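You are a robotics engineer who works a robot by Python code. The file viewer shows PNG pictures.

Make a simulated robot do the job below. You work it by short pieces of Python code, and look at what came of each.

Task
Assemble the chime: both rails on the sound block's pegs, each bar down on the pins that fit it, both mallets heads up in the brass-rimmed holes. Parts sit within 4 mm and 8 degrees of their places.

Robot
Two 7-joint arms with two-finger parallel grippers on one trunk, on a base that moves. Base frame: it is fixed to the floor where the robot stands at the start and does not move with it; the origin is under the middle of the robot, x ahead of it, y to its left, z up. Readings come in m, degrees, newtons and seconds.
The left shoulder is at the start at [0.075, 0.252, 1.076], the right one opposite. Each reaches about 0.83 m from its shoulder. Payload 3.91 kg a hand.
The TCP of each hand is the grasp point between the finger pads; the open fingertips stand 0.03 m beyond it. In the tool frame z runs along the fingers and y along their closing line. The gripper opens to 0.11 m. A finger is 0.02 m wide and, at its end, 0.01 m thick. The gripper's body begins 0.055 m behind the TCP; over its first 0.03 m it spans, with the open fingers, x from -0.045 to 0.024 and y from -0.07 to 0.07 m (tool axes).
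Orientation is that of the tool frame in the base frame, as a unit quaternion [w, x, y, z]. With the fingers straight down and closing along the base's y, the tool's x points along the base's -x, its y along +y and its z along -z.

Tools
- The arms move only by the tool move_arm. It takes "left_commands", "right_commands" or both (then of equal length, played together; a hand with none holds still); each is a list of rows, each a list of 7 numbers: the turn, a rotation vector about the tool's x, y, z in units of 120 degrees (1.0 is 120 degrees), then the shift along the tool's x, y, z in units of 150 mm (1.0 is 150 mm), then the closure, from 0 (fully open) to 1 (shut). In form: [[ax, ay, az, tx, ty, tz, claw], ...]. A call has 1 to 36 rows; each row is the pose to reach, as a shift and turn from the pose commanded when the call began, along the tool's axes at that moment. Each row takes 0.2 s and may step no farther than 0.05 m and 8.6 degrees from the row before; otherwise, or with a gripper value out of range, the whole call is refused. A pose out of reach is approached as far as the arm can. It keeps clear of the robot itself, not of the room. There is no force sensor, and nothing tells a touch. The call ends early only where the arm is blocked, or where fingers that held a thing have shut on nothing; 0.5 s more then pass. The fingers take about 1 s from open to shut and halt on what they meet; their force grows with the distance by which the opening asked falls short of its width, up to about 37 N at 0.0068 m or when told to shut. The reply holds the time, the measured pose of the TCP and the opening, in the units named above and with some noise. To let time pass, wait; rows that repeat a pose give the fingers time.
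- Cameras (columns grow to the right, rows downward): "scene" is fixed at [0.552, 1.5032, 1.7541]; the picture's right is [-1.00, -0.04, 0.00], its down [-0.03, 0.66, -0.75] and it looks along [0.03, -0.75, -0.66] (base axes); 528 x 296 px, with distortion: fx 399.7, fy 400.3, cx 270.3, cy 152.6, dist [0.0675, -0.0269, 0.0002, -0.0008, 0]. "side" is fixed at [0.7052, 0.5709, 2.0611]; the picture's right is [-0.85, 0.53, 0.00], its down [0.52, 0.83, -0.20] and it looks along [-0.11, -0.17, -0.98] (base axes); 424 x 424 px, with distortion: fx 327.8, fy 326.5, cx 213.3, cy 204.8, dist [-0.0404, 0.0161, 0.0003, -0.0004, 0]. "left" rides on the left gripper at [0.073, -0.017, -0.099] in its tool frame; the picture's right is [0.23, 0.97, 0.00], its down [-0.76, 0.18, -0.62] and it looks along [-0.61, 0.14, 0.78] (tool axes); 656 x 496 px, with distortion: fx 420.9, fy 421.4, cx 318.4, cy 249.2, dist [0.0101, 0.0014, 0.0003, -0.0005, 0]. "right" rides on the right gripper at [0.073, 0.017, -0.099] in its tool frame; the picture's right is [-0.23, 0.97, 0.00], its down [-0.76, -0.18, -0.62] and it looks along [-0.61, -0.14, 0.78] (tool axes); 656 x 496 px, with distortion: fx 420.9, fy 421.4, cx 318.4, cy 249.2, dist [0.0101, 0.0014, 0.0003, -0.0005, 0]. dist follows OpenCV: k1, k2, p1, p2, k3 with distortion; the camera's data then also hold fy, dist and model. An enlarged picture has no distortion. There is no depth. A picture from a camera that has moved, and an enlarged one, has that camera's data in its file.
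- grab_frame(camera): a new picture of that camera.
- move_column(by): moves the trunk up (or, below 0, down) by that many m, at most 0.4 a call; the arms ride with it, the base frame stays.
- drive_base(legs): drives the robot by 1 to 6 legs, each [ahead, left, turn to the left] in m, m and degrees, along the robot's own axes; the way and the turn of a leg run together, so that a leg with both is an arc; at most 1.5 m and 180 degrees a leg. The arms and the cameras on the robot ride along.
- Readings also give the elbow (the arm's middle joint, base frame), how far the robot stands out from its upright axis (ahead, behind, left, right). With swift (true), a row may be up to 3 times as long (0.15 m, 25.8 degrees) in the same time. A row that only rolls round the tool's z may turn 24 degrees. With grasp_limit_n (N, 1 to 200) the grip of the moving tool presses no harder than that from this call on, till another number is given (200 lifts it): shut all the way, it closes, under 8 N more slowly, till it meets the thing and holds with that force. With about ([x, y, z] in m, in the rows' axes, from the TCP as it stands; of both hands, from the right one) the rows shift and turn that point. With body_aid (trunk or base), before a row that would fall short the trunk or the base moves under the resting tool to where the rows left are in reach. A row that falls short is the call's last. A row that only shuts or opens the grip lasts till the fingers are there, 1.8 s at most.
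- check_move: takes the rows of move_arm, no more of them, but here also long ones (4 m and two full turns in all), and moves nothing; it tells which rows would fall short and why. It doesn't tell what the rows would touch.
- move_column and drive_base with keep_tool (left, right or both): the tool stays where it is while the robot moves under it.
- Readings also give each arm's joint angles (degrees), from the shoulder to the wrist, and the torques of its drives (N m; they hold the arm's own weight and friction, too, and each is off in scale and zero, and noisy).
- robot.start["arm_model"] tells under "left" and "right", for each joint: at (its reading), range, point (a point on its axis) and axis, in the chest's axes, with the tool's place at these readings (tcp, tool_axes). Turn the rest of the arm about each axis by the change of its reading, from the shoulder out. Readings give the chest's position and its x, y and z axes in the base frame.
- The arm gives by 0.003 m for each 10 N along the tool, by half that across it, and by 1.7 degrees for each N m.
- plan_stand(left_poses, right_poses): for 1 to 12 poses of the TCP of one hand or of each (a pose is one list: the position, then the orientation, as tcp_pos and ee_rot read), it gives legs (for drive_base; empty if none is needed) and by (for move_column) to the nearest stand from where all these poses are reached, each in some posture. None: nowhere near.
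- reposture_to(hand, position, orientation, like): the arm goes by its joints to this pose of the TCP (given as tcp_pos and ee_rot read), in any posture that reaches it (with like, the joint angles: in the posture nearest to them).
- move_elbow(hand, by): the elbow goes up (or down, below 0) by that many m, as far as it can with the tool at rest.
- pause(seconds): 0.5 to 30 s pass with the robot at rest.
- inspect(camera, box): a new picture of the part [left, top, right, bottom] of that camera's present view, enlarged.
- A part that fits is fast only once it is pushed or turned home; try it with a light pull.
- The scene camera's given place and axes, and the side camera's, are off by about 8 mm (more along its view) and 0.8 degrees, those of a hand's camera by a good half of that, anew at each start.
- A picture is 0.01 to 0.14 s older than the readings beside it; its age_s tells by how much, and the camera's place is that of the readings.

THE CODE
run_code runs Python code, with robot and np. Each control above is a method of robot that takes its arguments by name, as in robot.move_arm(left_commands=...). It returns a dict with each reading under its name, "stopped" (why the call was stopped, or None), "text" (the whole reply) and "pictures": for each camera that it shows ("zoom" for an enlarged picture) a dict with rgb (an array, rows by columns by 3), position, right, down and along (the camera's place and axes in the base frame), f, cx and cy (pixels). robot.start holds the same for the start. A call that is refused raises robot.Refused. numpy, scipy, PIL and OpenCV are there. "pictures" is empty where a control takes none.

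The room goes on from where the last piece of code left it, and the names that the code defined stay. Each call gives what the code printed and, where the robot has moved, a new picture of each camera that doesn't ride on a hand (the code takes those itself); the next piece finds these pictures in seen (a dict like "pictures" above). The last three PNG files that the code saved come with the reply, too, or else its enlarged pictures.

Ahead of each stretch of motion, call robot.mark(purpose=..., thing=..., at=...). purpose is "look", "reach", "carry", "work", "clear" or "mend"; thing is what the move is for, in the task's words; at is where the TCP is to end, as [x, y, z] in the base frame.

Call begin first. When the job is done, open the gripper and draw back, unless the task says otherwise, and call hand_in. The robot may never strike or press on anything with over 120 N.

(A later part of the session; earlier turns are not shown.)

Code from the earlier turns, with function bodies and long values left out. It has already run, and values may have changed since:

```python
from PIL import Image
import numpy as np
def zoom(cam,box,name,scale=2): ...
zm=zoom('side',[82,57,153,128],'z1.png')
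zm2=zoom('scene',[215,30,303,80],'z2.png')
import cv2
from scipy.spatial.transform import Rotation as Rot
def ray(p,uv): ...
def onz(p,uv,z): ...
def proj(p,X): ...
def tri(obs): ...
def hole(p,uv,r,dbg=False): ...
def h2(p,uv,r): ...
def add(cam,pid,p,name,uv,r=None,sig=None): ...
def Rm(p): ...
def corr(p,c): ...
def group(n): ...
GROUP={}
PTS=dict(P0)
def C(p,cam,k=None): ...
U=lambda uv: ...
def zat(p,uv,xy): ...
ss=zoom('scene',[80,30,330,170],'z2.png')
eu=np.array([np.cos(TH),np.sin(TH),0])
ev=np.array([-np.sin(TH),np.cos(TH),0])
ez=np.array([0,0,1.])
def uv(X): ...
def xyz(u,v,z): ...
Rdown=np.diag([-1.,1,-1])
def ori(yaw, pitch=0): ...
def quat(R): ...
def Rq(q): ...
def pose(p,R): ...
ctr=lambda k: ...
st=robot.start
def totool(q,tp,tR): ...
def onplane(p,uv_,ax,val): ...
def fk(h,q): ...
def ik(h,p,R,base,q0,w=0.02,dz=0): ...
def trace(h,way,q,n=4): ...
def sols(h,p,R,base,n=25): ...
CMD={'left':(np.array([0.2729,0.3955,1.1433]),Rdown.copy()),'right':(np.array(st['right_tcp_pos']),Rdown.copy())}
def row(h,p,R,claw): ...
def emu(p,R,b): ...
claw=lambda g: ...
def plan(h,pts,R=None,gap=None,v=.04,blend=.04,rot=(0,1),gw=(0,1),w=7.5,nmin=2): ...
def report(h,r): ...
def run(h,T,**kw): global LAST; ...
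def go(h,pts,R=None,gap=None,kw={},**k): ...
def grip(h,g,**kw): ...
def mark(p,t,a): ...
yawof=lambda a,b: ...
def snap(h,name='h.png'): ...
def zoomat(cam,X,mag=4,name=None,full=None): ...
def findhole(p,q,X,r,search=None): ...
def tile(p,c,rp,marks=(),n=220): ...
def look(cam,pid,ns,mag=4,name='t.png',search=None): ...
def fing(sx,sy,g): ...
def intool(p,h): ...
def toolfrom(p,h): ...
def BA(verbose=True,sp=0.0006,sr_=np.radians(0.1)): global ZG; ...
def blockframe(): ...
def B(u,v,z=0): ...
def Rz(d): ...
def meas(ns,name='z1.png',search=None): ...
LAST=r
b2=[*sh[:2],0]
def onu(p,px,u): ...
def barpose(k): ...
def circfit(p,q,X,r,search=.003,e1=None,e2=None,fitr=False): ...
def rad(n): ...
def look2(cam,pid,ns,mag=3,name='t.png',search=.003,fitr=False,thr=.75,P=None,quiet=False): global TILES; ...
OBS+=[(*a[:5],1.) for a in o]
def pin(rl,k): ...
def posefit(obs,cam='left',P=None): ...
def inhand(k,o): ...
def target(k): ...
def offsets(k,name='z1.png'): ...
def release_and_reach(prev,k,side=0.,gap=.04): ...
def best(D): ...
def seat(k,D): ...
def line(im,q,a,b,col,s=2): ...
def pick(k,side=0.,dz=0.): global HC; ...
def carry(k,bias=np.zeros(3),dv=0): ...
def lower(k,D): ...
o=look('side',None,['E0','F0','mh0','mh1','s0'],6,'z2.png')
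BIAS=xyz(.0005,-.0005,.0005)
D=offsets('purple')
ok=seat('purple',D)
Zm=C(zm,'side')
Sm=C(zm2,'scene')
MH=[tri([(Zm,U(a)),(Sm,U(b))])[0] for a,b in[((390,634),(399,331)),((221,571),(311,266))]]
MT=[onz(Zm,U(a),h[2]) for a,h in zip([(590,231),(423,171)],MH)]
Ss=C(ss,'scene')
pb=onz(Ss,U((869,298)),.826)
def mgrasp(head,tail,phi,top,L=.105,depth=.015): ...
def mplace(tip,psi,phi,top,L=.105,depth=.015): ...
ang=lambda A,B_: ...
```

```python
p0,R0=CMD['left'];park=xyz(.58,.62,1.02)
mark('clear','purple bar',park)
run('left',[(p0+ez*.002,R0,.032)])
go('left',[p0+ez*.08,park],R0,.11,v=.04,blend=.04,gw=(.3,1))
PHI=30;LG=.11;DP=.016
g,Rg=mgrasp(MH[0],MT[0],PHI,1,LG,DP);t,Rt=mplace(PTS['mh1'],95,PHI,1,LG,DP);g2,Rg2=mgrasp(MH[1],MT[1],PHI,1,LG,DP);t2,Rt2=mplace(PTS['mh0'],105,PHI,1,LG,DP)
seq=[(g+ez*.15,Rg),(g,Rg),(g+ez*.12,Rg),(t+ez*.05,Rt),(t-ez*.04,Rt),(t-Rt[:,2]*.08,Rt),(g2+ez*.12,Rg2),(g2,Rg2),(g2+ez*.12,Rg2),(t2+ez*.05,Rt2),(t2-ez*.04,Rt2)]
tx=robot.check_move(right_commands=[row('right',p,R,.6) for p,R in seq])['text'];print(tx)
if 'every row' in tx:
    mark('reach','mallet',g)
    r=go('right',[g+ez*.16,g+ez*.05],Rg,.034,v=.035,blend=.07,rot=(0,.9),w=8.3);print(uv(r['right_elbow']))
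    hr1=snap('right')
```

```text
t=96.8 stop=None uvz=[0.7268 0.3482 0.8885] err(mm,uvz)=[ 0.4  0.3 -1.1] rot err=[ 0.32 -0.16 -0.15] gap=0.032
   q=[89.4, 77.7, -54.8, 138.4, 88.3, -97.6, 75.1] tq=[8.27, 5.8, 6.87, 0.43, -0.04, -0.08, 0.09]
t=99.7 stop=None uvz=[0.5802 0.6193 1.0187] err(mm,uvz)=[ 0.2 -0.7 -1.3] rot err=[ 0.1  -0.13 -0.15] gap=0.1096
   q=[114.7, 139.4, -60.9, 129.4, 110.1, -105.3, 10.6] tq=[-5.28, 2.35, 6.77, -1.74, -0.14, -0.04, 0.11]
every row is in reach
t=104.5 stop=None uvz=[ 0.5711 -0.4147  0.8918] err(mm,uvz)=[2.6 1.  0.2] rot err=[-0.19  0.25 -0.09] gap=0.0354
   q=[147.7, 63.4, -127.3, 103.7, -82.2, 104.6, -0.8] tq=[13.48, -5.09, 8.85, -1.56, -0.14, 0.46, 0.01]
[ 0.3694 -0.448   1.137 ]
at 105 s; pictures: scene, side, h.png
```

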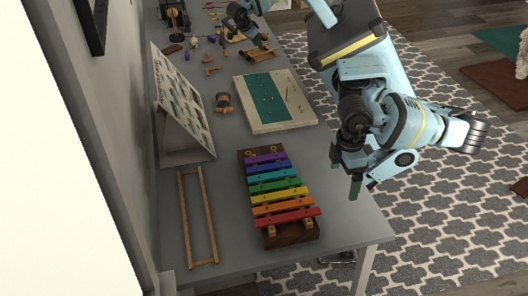

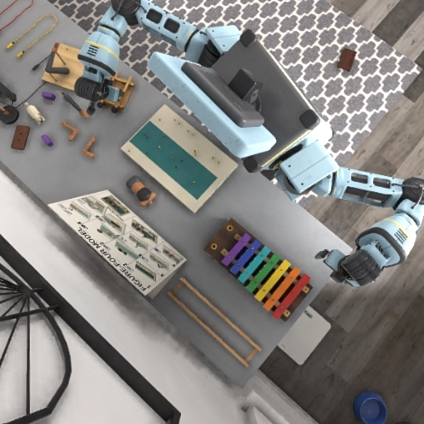

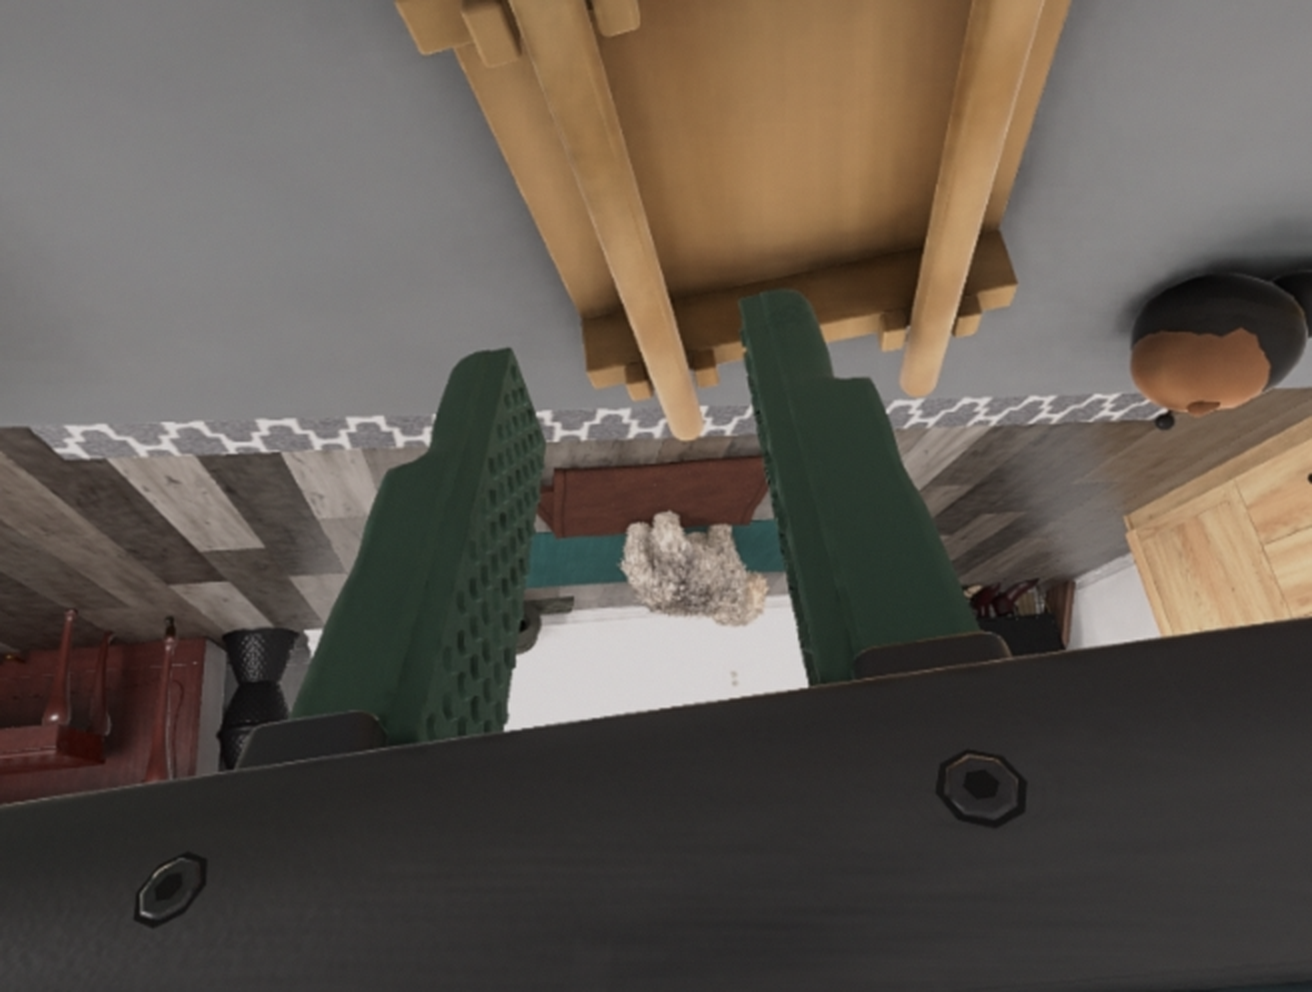

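```python
r0=st['pictures']['right'];r0t=intool(r0,'right');hr1t=intool(hr1,'right')
for n,u in [(fing(1,-1,.11),(150,197)),(fing(-1,-1,.11),(173,240)),(fing(1,1,.11),(495,122)),(fing(-1,1,.11),(494,181))]: OBS.append(('right',None,r0t,n,np.array(u,float),1.5))
for n,u in [(fing(1,-1,.035),(511,348)),(fing(-1,-1,.035),(546,445)),(fing(1,1,.035),(739,299))]: add('right',None,hr1t,n,u,sig=1.2)
for n,a,b,c,d in [('MH0',(390,634),(399,331),(214,318),None),('MH1',(221,571),(311,266),(190,341),None),('MT0',(584,243),(741,218),None,(686,424)),('MT1',(417,183),(650,158),None,(920,379))]:
    add('side',None,zm,n,a);add('scene',None,zm2,n,b);GROUP[n]='mallet';PTS[n]=tri([(Zm,U(a)),(Sm,U(b))])[0]
    if c: OBS.append(('right',20,r0,n,np.array(c,float),.7))
    if d: add('right',21,hr1,n,d)
keep={n:PTS[n].copy() for n in('mh0','mh1')}
BA();print([PTS[n]-keep[n] for n in keep])
q=C(hr1,'right');s=PTS['MH0']-PTS['MT0'];s/=np.linalg.norm(s);nn=np.cross(ez,s)
for u in[(553,20),(637,270),(686,424)]:
    X=onz(q,U(u),ZG['mallet']);print((X-PTS['MT0'])@s,(X-PTS['MT0'])@nn)
print(PTS['MH0'],PTS['MT0'],toolfrom(hr1,'right')[0],CMD['right'][0],LAST['right_tcp_pos'])
T=[]
for n in('mh0','mh1'):
    acc=0
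    for i in range(4): p=zoomat('side',PTS[n],6);acc=acc+p['rgb'].astype(float)/4
    q=C(p,'side');p=dict(p);p['rgb']=np.clip(acc*4,0,255).astype(np.uint8);c=proj(q,PTS[n]);t_=tile(p,c,5,[],400)
    th=np.linspace(0,2*np.pi,40)
    for dz,col in((.03,(255,0,0)),(.04,(0,255,0))):
        for a in proj(q,PTS[n]-ez*dz+.0056*(np.outer(np.cos(th),eu)+np.outer(np.sin(th),ev))): cv2.circle(t_,tuple(int(round(z)) for z in (a-c)*400/30+200),1,col,1)
    T.append(t_)
Image.fromarray(np.hstack(T)).save('z1.png')
```

```text
rms 0.6290309945750046 {'pinh': 0.0152, 'step': 0.1387, 'fw': 0.0097, 'fd': 0.0007, 'fz': 0.0265}
side [ 0.      0.0021  0.0008  0.0004 -0.0033  0.0036] +- [0.002  0.0017 0.0016 0.0013 0.0015 0.001 ]
scene [ 0.0045  0.0037  0.0018 -0.0063  0.0045  0.0086] +- [0.0013 0.0013 0.0014 0.0005 0.001  0.0009]
left [ 0.001  -0.0003  0.0009  0.0077 -0.0047  0.0019] +- [0.0002 0.0009 0.0011 0.0012 0.0011 0.001 ]
right [-0.0002  0.0006  0.0071  0.0023  0.0018 -0.0012] +- [0.0005 0.001  0.0013 0.0028 0.0027 0.0029]
pose 8 [ 0.0002  0.0005 -0.0002 -0.0003  0.001   0.0004]
pose 9 [ 0.0005 -0.0008  0.0004  0.0007  0.0002 -0.0001]
pose 20 [ 0.0001 -0.0001  0.      0.0004  0.0005  0.    ]
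pose 21 [ 0.0001 -0.0001  0.      0.0001  0.0002 -0.    ]
{'bar': (0.8208, 0.0015), 'block': (0.8481, 0.0015), 'mallet': (0.8288, 0.0015), 'peg': (0.8638, 0.0015), 'rail': (0.8219, 0.0015)}
[array([-0.0002,  0.0001,  0.0008]), array([-0.0002,  0.0001,  0.0008])]
0.13540652343391468 0.0004545939694897492
0.07518657767994821 6.463624199496958e-05
-0.0001456871703556538 0.00035043618830915243
[ 0.7048 -0.2049  0.8288] [ 0.5717 -0.3024  0.8288] [ 0.664  -0.2351  0.8917] [ 0.6636 -0.2359  0.8916] [0.6658, -0.2342, 0.8918]
at 105 s; pictures: z1.png
```

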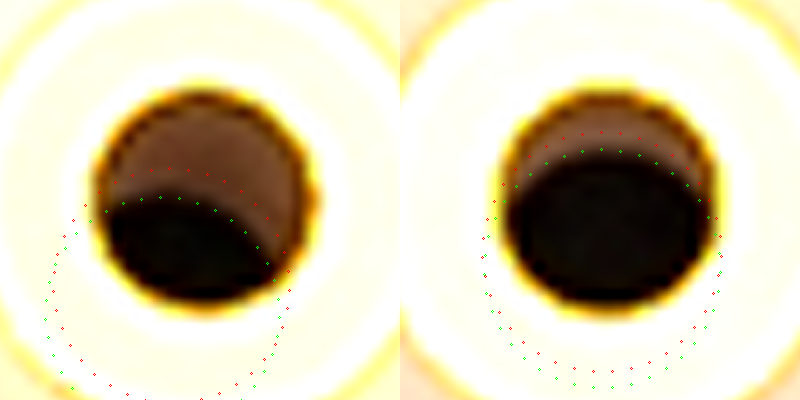

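```python
def mal(i):
    h,t=PTS[f'MH{i}'],PTS[f'MT{i}'];s=(h-t)/np.linalg.norm(h-t);return h.copy(),t-.005*s
g,Rg=mgrasp(*mal(0),PHI,1,LG,DP)
mark('reach','mallet',g)
go('right',[g],Rg,v=.02);r=grip('right',0,grasp_limit_n=25)
hr2=snap('right')
a=zoomat('scene',PTS['MH0'],6,'z1.png')
```

```text
t=105.8 stop=None uvz=[ 0.5693 -0.4144  0.8446] err(mm,uvz)=[1.4 0.8 1.9] rot err=[-0.19  0.25  0.05] gap=0.0354
   q=[141.4, 62.5, -128.0, 102.9, -85.2, 98.8, 0.2] tq=[13.62, -3.74, 8.74, -0.69, -0.02, 0.58, -0.17]
t=106.9 stop=None uvz=[ 0.5692 -0.4144  0.8448] err(mm,uvz)=[1.3 0.8 2.1] rot err=[-0.15  0.14  0.17] gap=0.0088
   q=[141.4, 62.5, -128.0, 102.9, -85.2, 98.8, 0.2] tq=[13.39, -4.08, 8.72, -0.8, -0.06, 0.5, -0.07]
at 107 s; pictures: scene, side, h.png, z1.png
```

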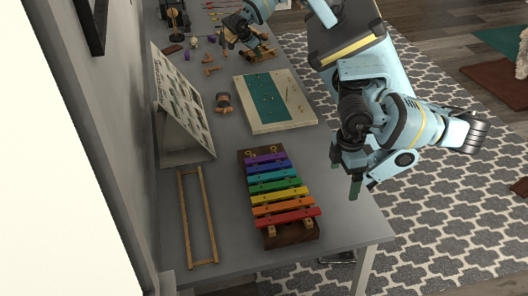

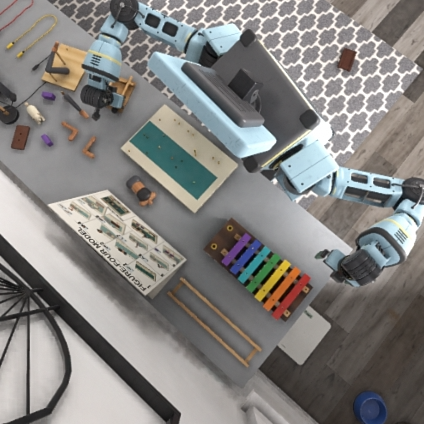

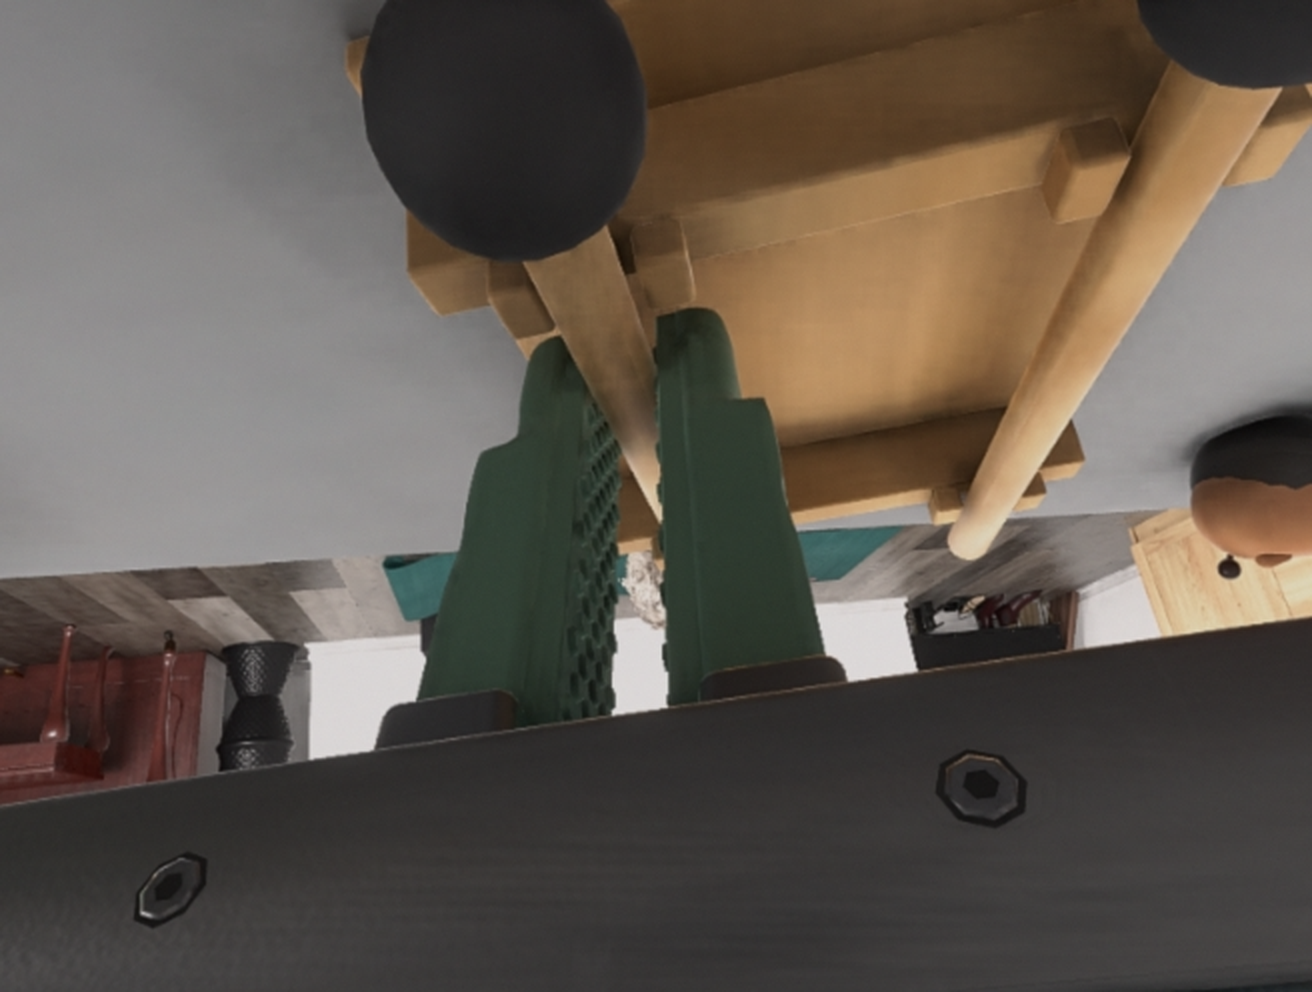

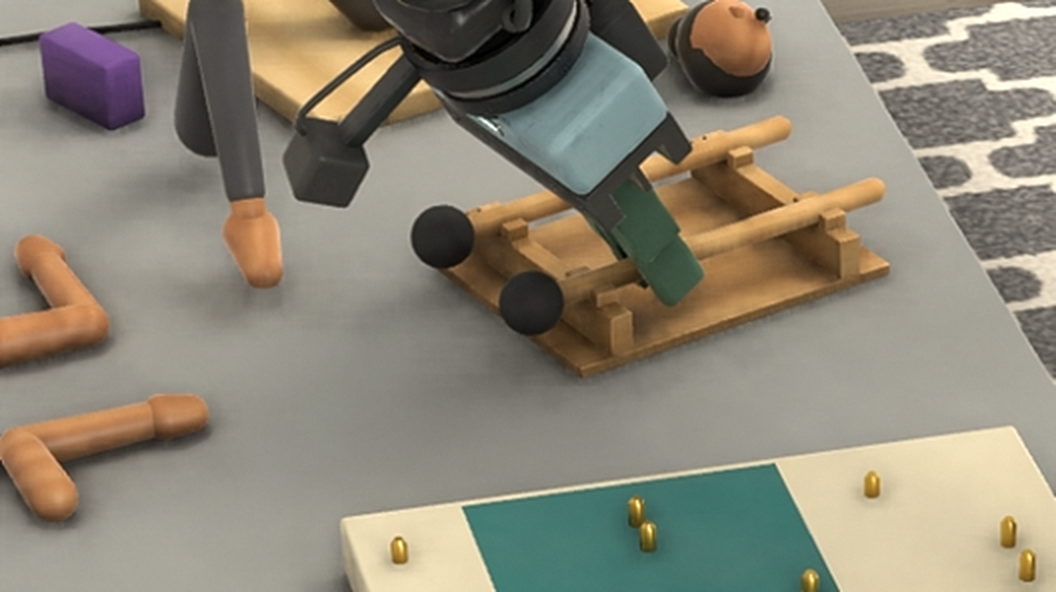

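```python
t,Rt=mplace(PTS['mh1'],97,PHI,1,LG,DP)
mark('carry','mallet',t-ez*.04)
r=go('right',[g+ez*.11,xyz(.66,-.1,1.05),t+ez*.07,t+ez*.011],Rt,v=.035,blend=.06,rot=(.09,.8));print(uv(r['right_elbow']))
hr3=snap('right')
a=zoomat('scene',PTS['mh1']+ez*.02,6,'z1.png');b=zoomat('side',PTS['mh1'],6,'z2.png')
```

```text
t=112.9 stop=None uvz=[0.7663 0.2676 0.9792] err(mm,uvz)=[-0.3  0.7  2.1] rot err=[ 0.09 -0.08  0.08] gap=0.0085
   q=[125.7, -2.5, -94.8, 88.8, -73.3, 25.7, -14.2] tq=[17.47, 0.32, 10.86, -0.78, 0.13, -0.77, 0.01]
[ 0.6274 -0.178   1.0991]
at 113 s; pictures: scene, side, h.png, z1.png, z2.png
```

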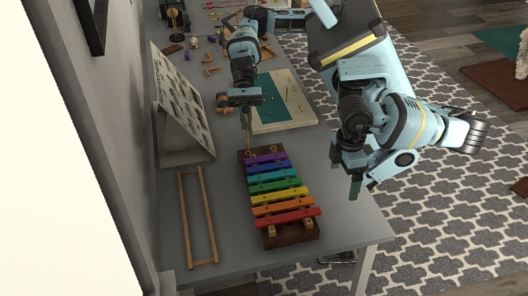

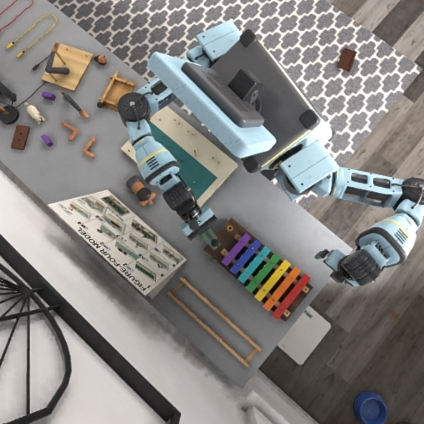

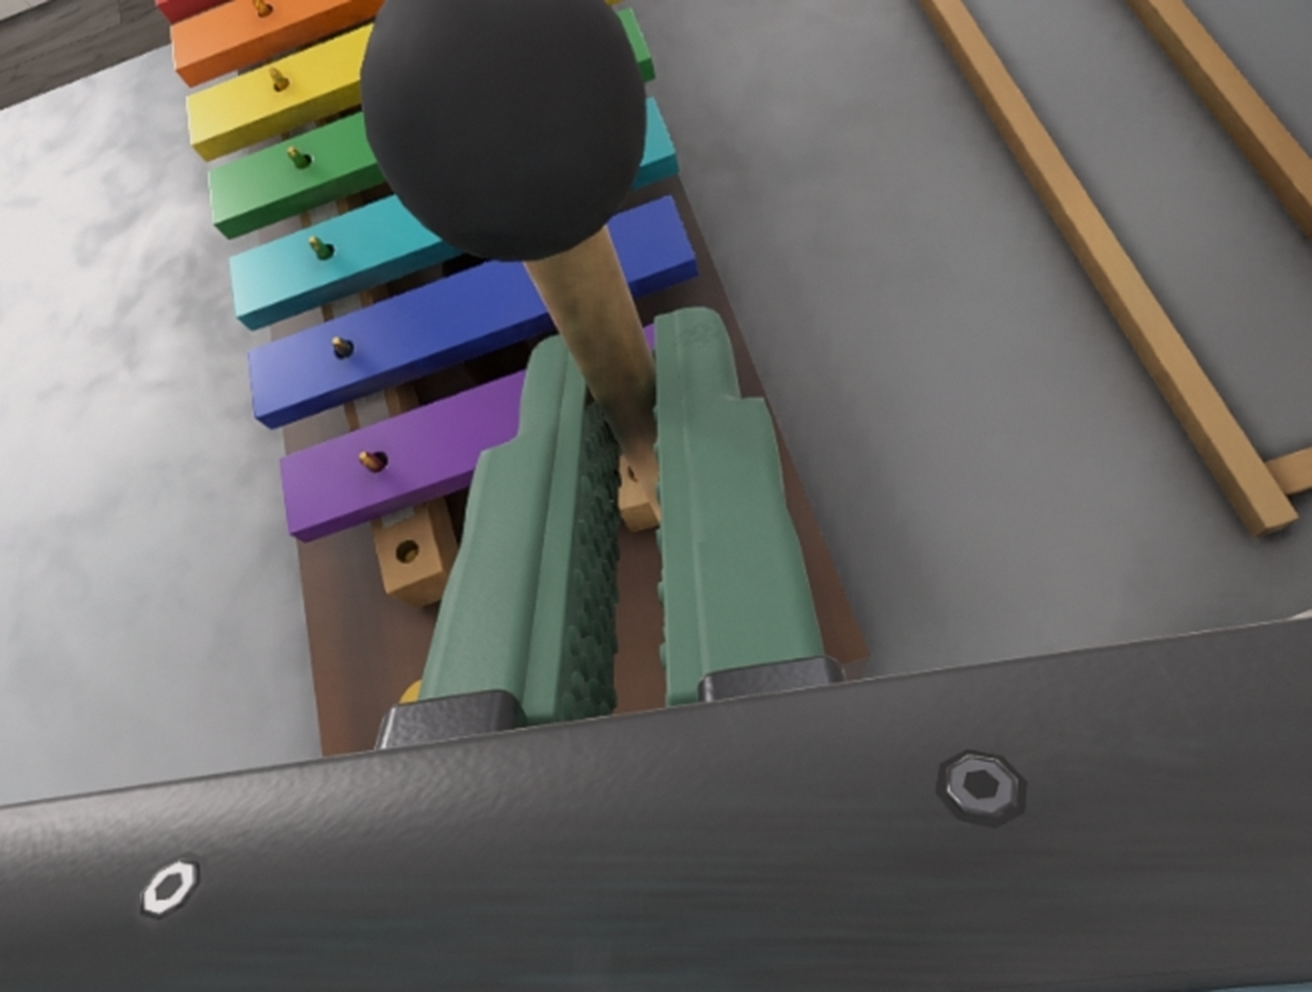

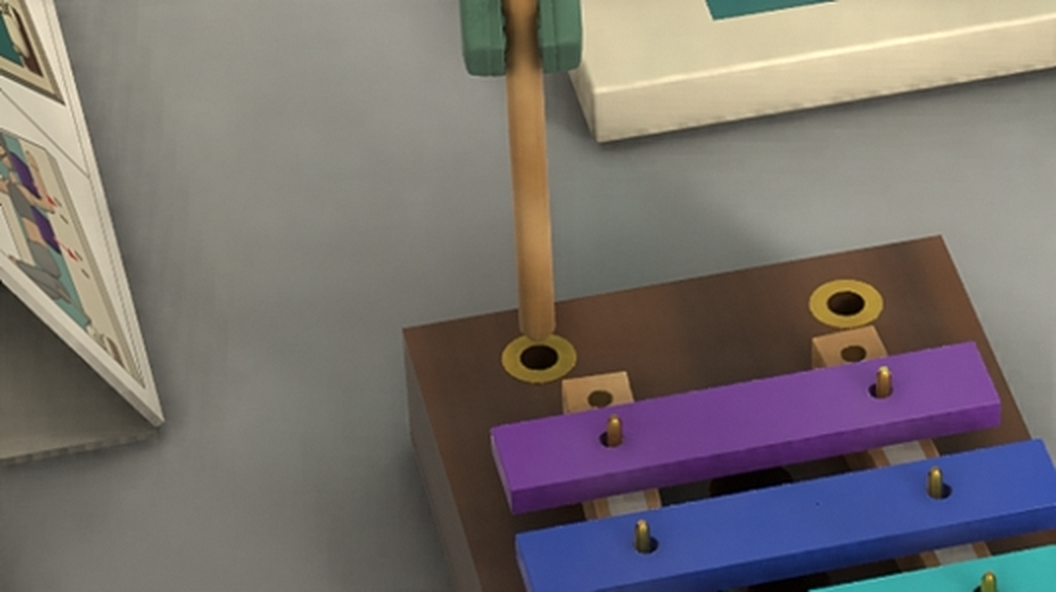

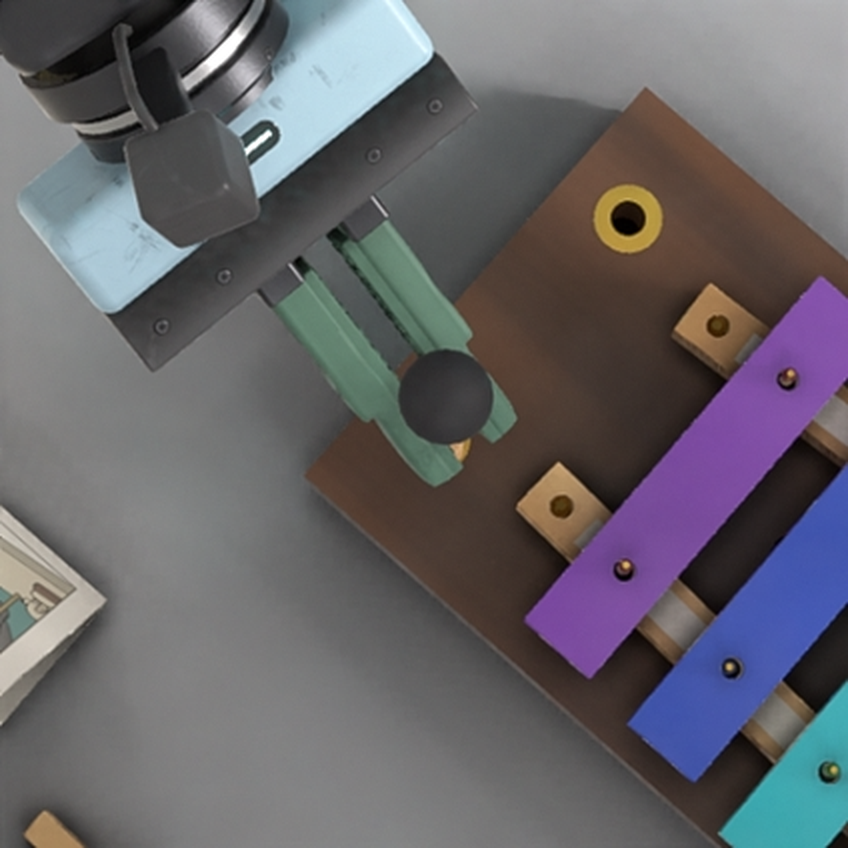

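```python
def ball(cam,X,r=.0125,search=.006,mag=6):
    p=zoomat(cam,X,mag);q=C(p,cam);d=X-q['position'];d/=np.linalg.norm(d);e1=np.cross(q['down'],d);e1/=np.linalg.norm(e1);e2=np.cross(d,e1)
    Y,r2,s,ringp,rp=circfit(p,q,X,r,search,e1,e2,True);h=proj(q,Y);t=tile(p,h,rp*.6,[],300)
    for a in ringp[::2]: cv2.circle(t,tuple(int(round(z)) for z in (a-h)*300/(3.6*rp)+150),0,(0,255,0),1)
    print(cam,'ball r',round(r2*1e3,2),'score',round(s,2));return (q,h),t
def mallet_check(hn,zt):
    H=PTS[hn];X=H+ez*(zt+.17);o1,t1=ball('side',X);o2,t2=ball('scene',X);Y,e=tri([o1,o2]);print('head rel hole mm',np.round(uv(Y-H)*1e3,2),round(e[0]*1e3,2))
    T=[t1,t2];zt=Y[2]-.17-H[2]
    for cam in('scene','side'):
        p=zoomat(cam,H+ez*max(zt,0),6);q=C(p,cam);c=proj(q,H+ez*max(zt,0));n=450;rp=9;t=tile(p,c,rp,[],n);th=np.linspace(0,2*np.pi,30)
        for z,r,col in((0,.0056,(0,255,0)),(zt,.003,(255,0,0)),(zt+.004,.005,(0,255,255))):
            for a in proj(q,H+ez*z+r*(np.outer(np.cos(th),eu)+np.outer(np.sin(th),ev))): cv2.circle(t,tuple(int(round(x)) for x in (a-c)*n/(6*rp)+n/2),0,col,1)
        T.append(t)
    Image.fromarray(np.hstack([np.pad(t,((0,450-t.shape[0]),(0,0),(0,0))) for t in T])).save('z1.png');return Y
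Y=mallet_check('mh1',.012)
o=look('scene',None,['mh0','mh1'],6,'t.png');o=look('side',None,['mh0'],6,'t.png')
c=zoomat('side',PTS['MT1'],6);qq=C(c,'side');h,tl=mal(1);Image.fromarray(tile(c,proj(qq,tl),12,[(proj(qq,tl),(255,0,0))],500)).save('t.png')
```

```text
side ball r 12.26 score 1.8
scene ball r 12.57 score 1.92
head rel hole mm [  0.77   5.17 182.48] 0.06
scene mh0 d(mm uv) [-0.16 -0.16] [12.35 18.71  0.09] True
scene mh1 d(mm uv) [-0.36 -0.22] [12.51 18.97  0.07] True
side mh0 d(mm uv) [-0.1   0.14] [17.26 17.43  0.08] True
at 113 s; pictures: z1.png, t.png
```

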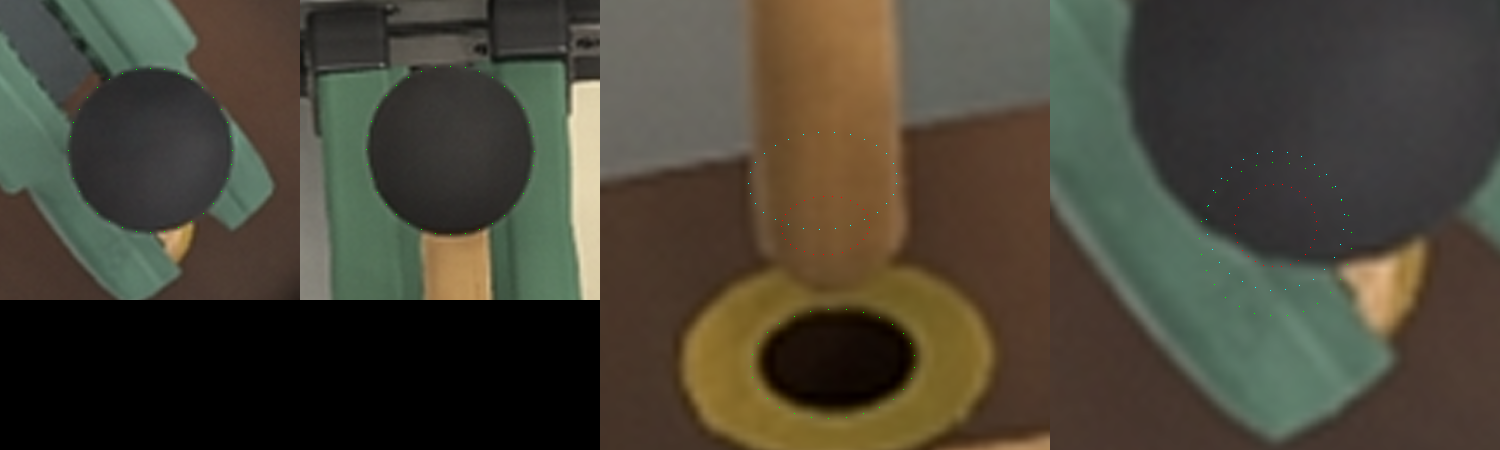

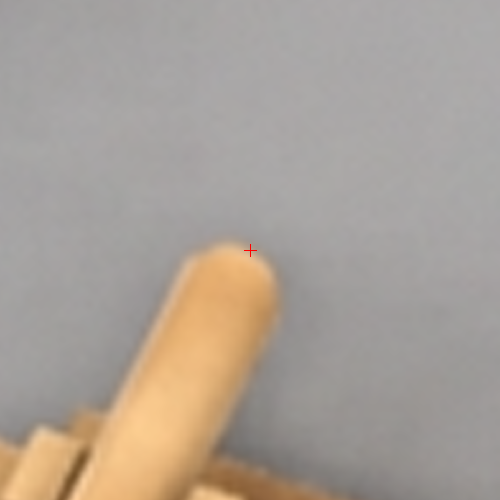

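```python
t1=CMD['right'][0]+xyz(-.0005,-.0045,-.0125)
mark('carry','mallet',t1-ez*.04)
go('right',[t1+ez*.002],v=.005)
Y=mallet_check('mh1',.002)
```

```text
t=114.1 stop=None uvz=[0.767  0.2624 0.9664] err(mm,uvz)=[ 0.9 -0.  -0.2] rot err=[ 0.14 -0.05  0.01] gap=0.0085
   q=[124.5, -1.8, -95.6, 89.3, -74.0, 25.0, -14.9] tq=[16.35, -0.43, 10.71, -0.95, 0.02, -0.93, -0.16]
side ball r 12.23 score 1.86
scene ball r 12.53 score 1.87
head rel hole mm [  1.08   0.27 171.02] 0.06
at 114 s; pictures: scene, side, z1.png
```

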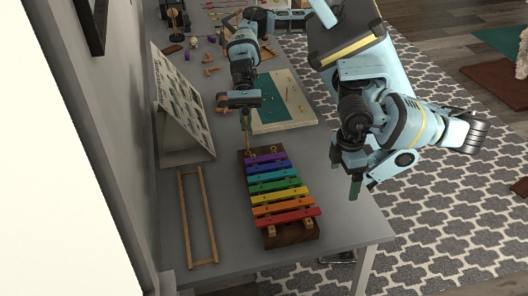

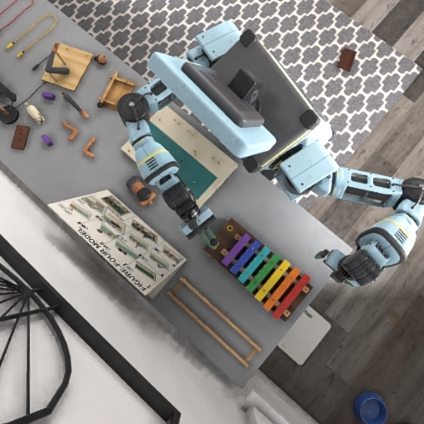

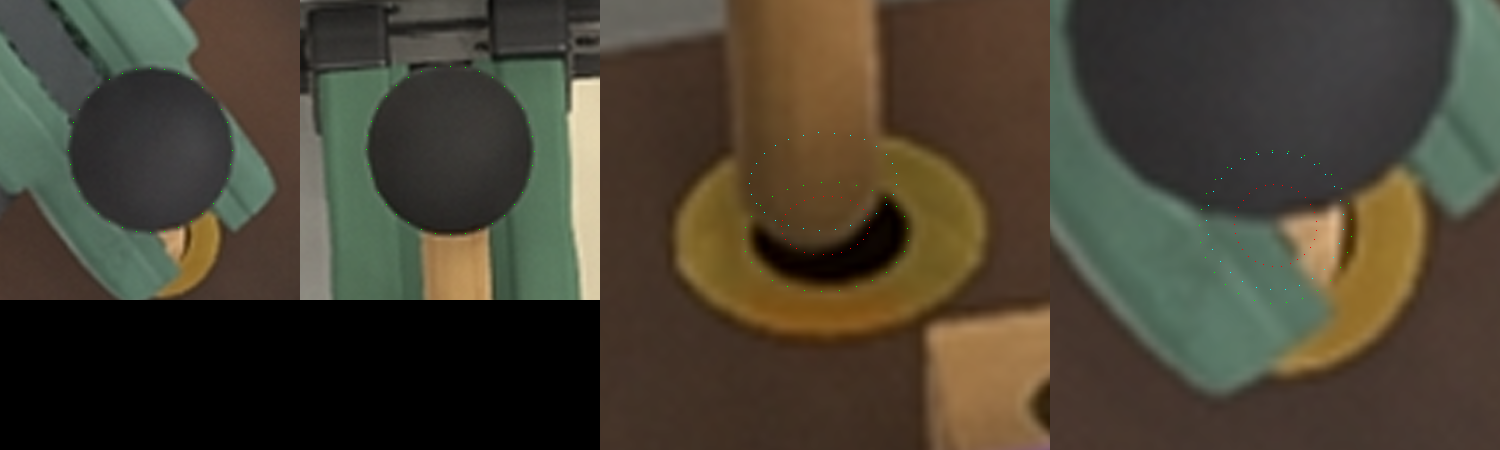

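```python
def insert(hn,d,z0):
    p=CMD['right'][0]+d-ez*z0;R=CMD['right'][1];mark('work','mallet',p-ez*.042)
    r=run('right',[(p+ez*z,R,0) for z in(-.0003,-.003,-.007,-.011)])
    if abs(r['right_tcp_pos'][2]-CMD['right'][0][2])<.004:
        Y=mallet_check(hn,-.011)
        if abs(Y[2]-PTS[hn][2]-.159)<.003:
            c=(PTS[hn]-Y)*[.5,.5,0]
            r=go('right',[p+c-ez*.042],v=.009);print(uv(r['right_elbow']))
            return mallet_check(hn,-.04)
Y=insert('mh1',xyz(-.0011,.0002,0),.001)
a=zoomat('scene',PTS['mh1']+ez*.04,4,'z2.png')
```

```text
t=115.1 stop=None uvz=[0.7654 0.2632 0.9547] err(mm,uvz)=[0.4 0.6 0.1] rot err=[ 0.14 -0.05  0.01] gap=0.0085
   q=[124.4, -1.9, -97.4, 89.4, -73.4, 23.1, -15.6] tq=[16.06, -0.03, 10.42, -0.44, 0.05, -0.85, -0.12]
side ball r 12.25 score 1.86
scene ball r 12.56 score 1.87
head rel hole mm [  0.5    0.25 158.66] 0.05
t=116.5 stop=None uvz=[0.7658 0.262  0.926 ] err(mm,uvz)=[ 1.  -0.5  2.4] rot err=[ 0.49 -0.14  0.01] gap=0.0085
   q=[121.3, -2.1, -99.2, 88.7, -75.0, 21.2, -17.1] tq=[13.96, -0.62, 6.67, -0.99, -0.2, 0.18, -0.15]
[ 0.6282 -0.1828  1.0684]
side ball r 12.25 score 1.86
scene ball r 12.57 score 1.89
head rel hole mm [  0.46  -0.79 130.57] 0.15
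at 117 s; pictures: scene, side, z1.png, z2.png
```

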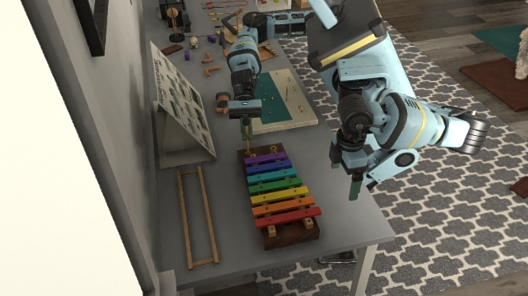

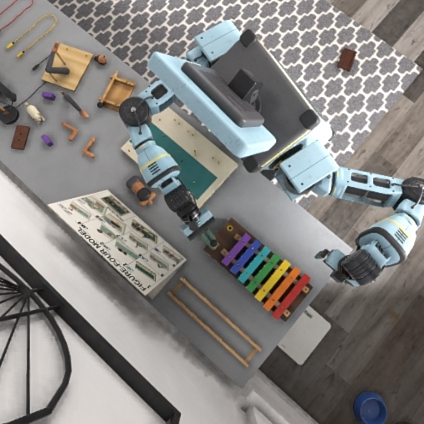

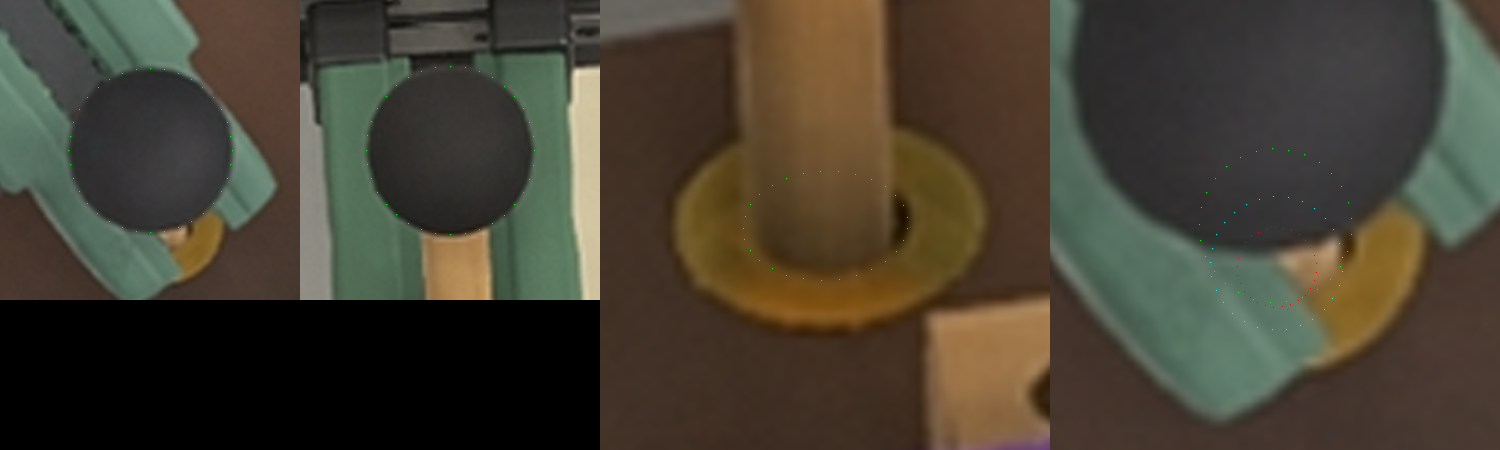

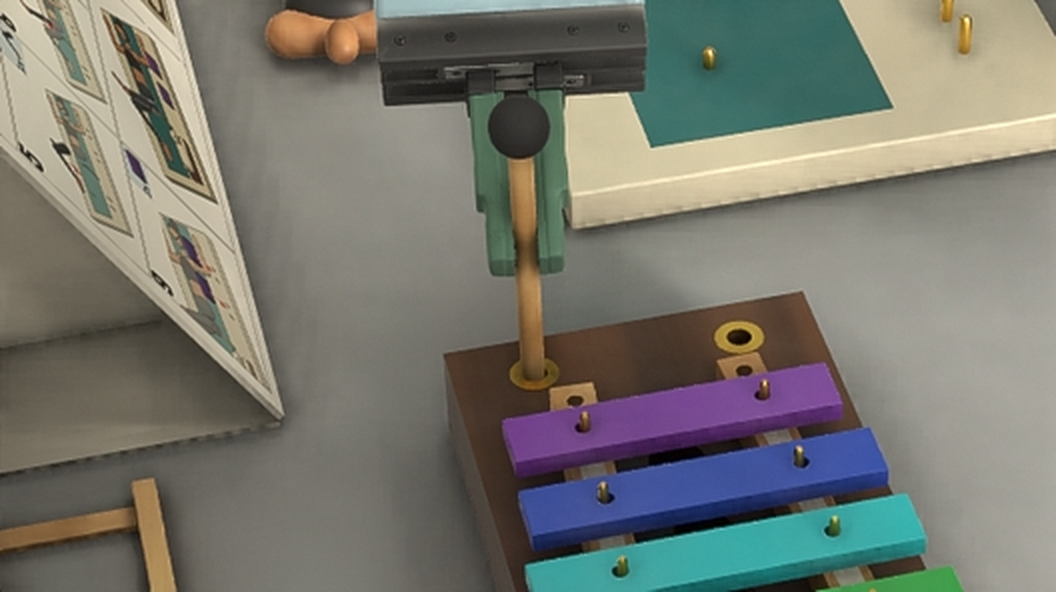

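```python
p0,R0=CMD['right'];back=p0-R0[:,2]*.07
mark('clear','mallet',back)
run('right',[(p0+ez*.001,R0,.034)])
g2,Rg2=mgrasp(*mal(1),PHI,1,LG,DP);g2=g2+xyz(-.0012,-.0005,-.002)
mark('reach','mallet',g2)
r=go('right',[back,xyz(.66,-.12,1.02),g2+ez*.14,g2+ez*.05],Rg2,v=.04,blend=.06,rot=(.12,.88),w=8.3);print(uv(r['right_elbow']))
Y=mallet_check('mh1',-.04)
hr4=snap('right')
```

```text
t=117.2 stop=None uvz=[0.765  0.2637 0.924 ] err(mm,uvz)=[ 0.3  1.2 -0.6] rot err=[0.03 0.   0.12] gap=0.0337
   q=[121.4, -2.4, -99.5, 88.5, -75.1, 21.4, -16.9] tq=[16.82, -0.26, 10.2, -0.19, -0.01, -0.79, 0.04]
t=122.5 stop=None uvz=[ 0.5917 -0.4773  0.8896] err(mm,uvz)=[ 2.8  0.8 -1.1] rot err=[ 0.08 -0.11 -0.01] gap=0.0337
   q=[144.8, 61.8, -126.4, 89.4, -85.6, 104.0, -13.6] tq=[14.95, -5.57, 8.62, -2.25, -0.01, 0.6, -0.16]
[ 0.3834 -0.4486  1.131 ]
side ball r 12.19 score 1.52
scene ball r 12.53 score 2.51
head rel hole mm [  0.4    0.86 130.65] 0.12
at 122 s; pictures: scene, side, z1.png, h.png
```

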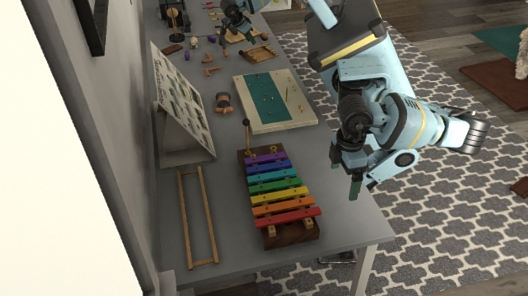

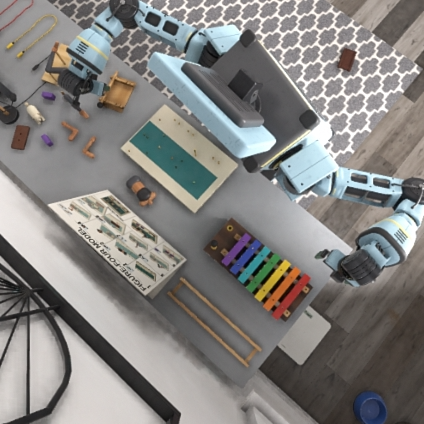

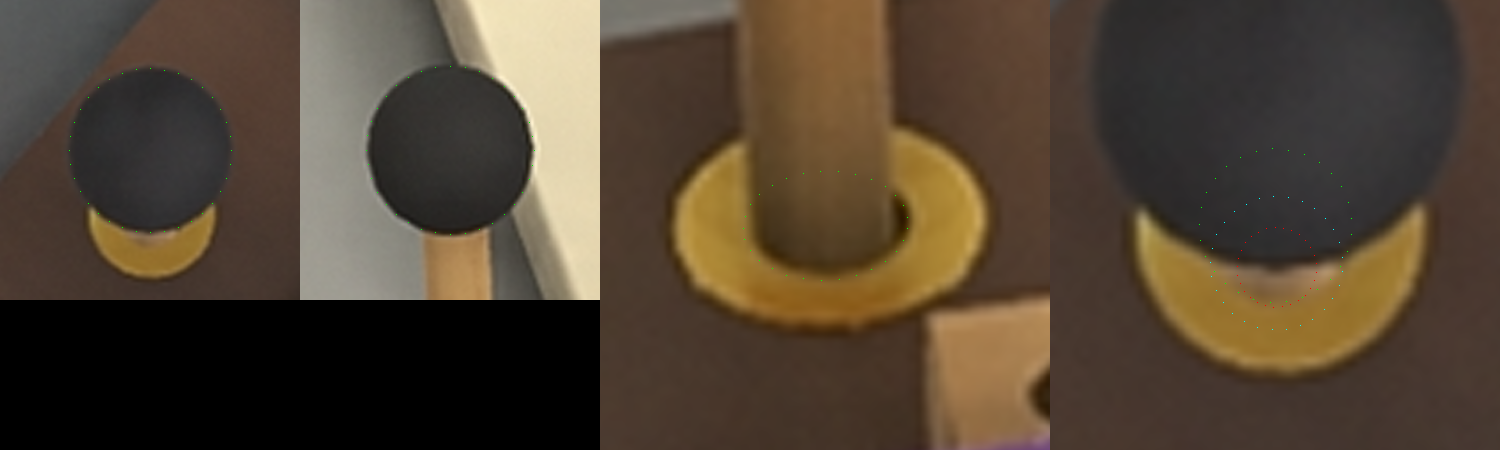

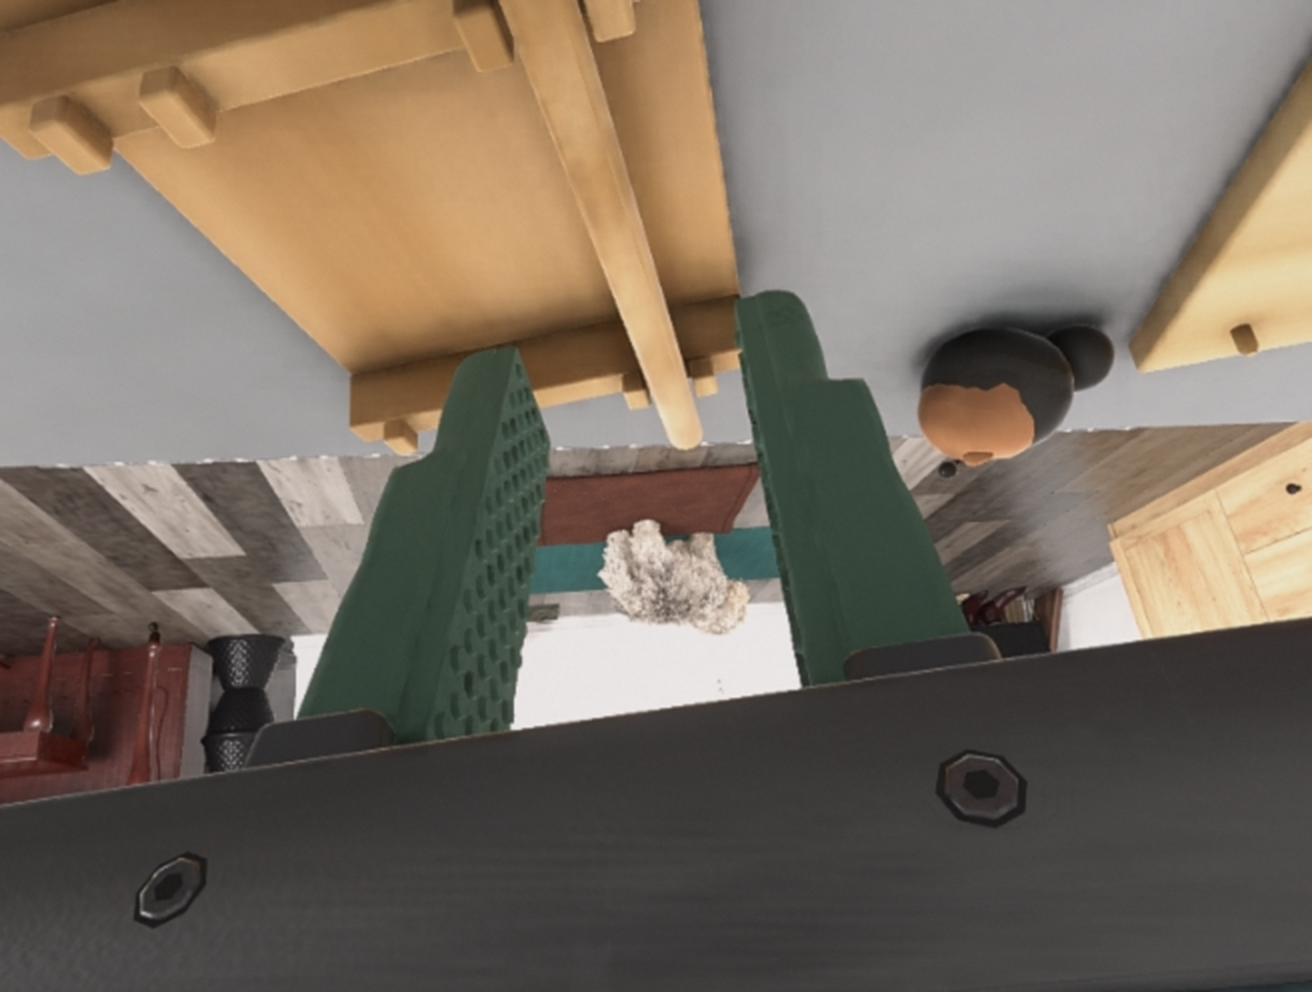

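```python
mark('reach','mallet',g2)
go('right',[g2],Rg2,v=.02);r=grip('right',0,grasp_limit_n=25)
assert .006<r['right_finger_gap']<.011
t2,Rt2=mplace(PTS['mh0'],105,PHI,1,LG,DP);t2=t2+xyz(-.001,-.0022,0)
mark('carry','mallet',t2-ez*.04)
r=go('right',[g2+ez*.11,xyz(.65,-.12,1.05),t2+ez*.07,t2+ez*.005],Rt2,v=.035,blend=.06,rot=(.09,.8));print(uv(r['right_elbow']))
Y=mallet_check('mh0',.006)
```

```text
t=123.6 stop=None uvz=[ 0.5898 -0.4781  0.839 ] err(mm,uvz)=[ 0.9  0.  -1.7] rot err=[ 0.08 -0.11 -0.01] gap=0.0337
   q=[138.5, 61.1, -126.7, 88.5, -87.3, 98.1, -12.5] tq=[14.44, -3.5, 8.8, -1.77, -0.23, 0.45, -0.01]
t=125.0 stop=None uvz=[ 0.5897 -0.4782  0.8391] err(mm,uvz)=[ 0.7 -0.  -1.6] rot err=[-0.07 -0.11 -0.09] gap=0.0089
   q=[138.5, 61.2, -126.7, 88.5, -87.3, 98.1, -12.5] tq=[14.36, -4.12, 8.55, -1.31, -0.12, 0.46, -0.05]
t=131.1 stop=None uvz=[0.6777 0.2663 0.9718] err(mm,uvz)=[0.3 1.6 0.7] rot err=[0.01 0.04 0.04] gap=0.0089
   q=[132.2, 0.1, -100.4, 104.1, -73.7, 17.7, -9.3] tq=[15.52, 0.98, 10.63, -2.03, 0.04, -0.72, -0.07]
[ 0.6207 -0.1969  1.1281]
side ball r 12.34 score 1.88
scene ball r 12.76 score 1.56
head rel hole mm [  0.98  -0.18 180.33] 0.06
at 131 s; pictures: scene, side, z1.png
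```

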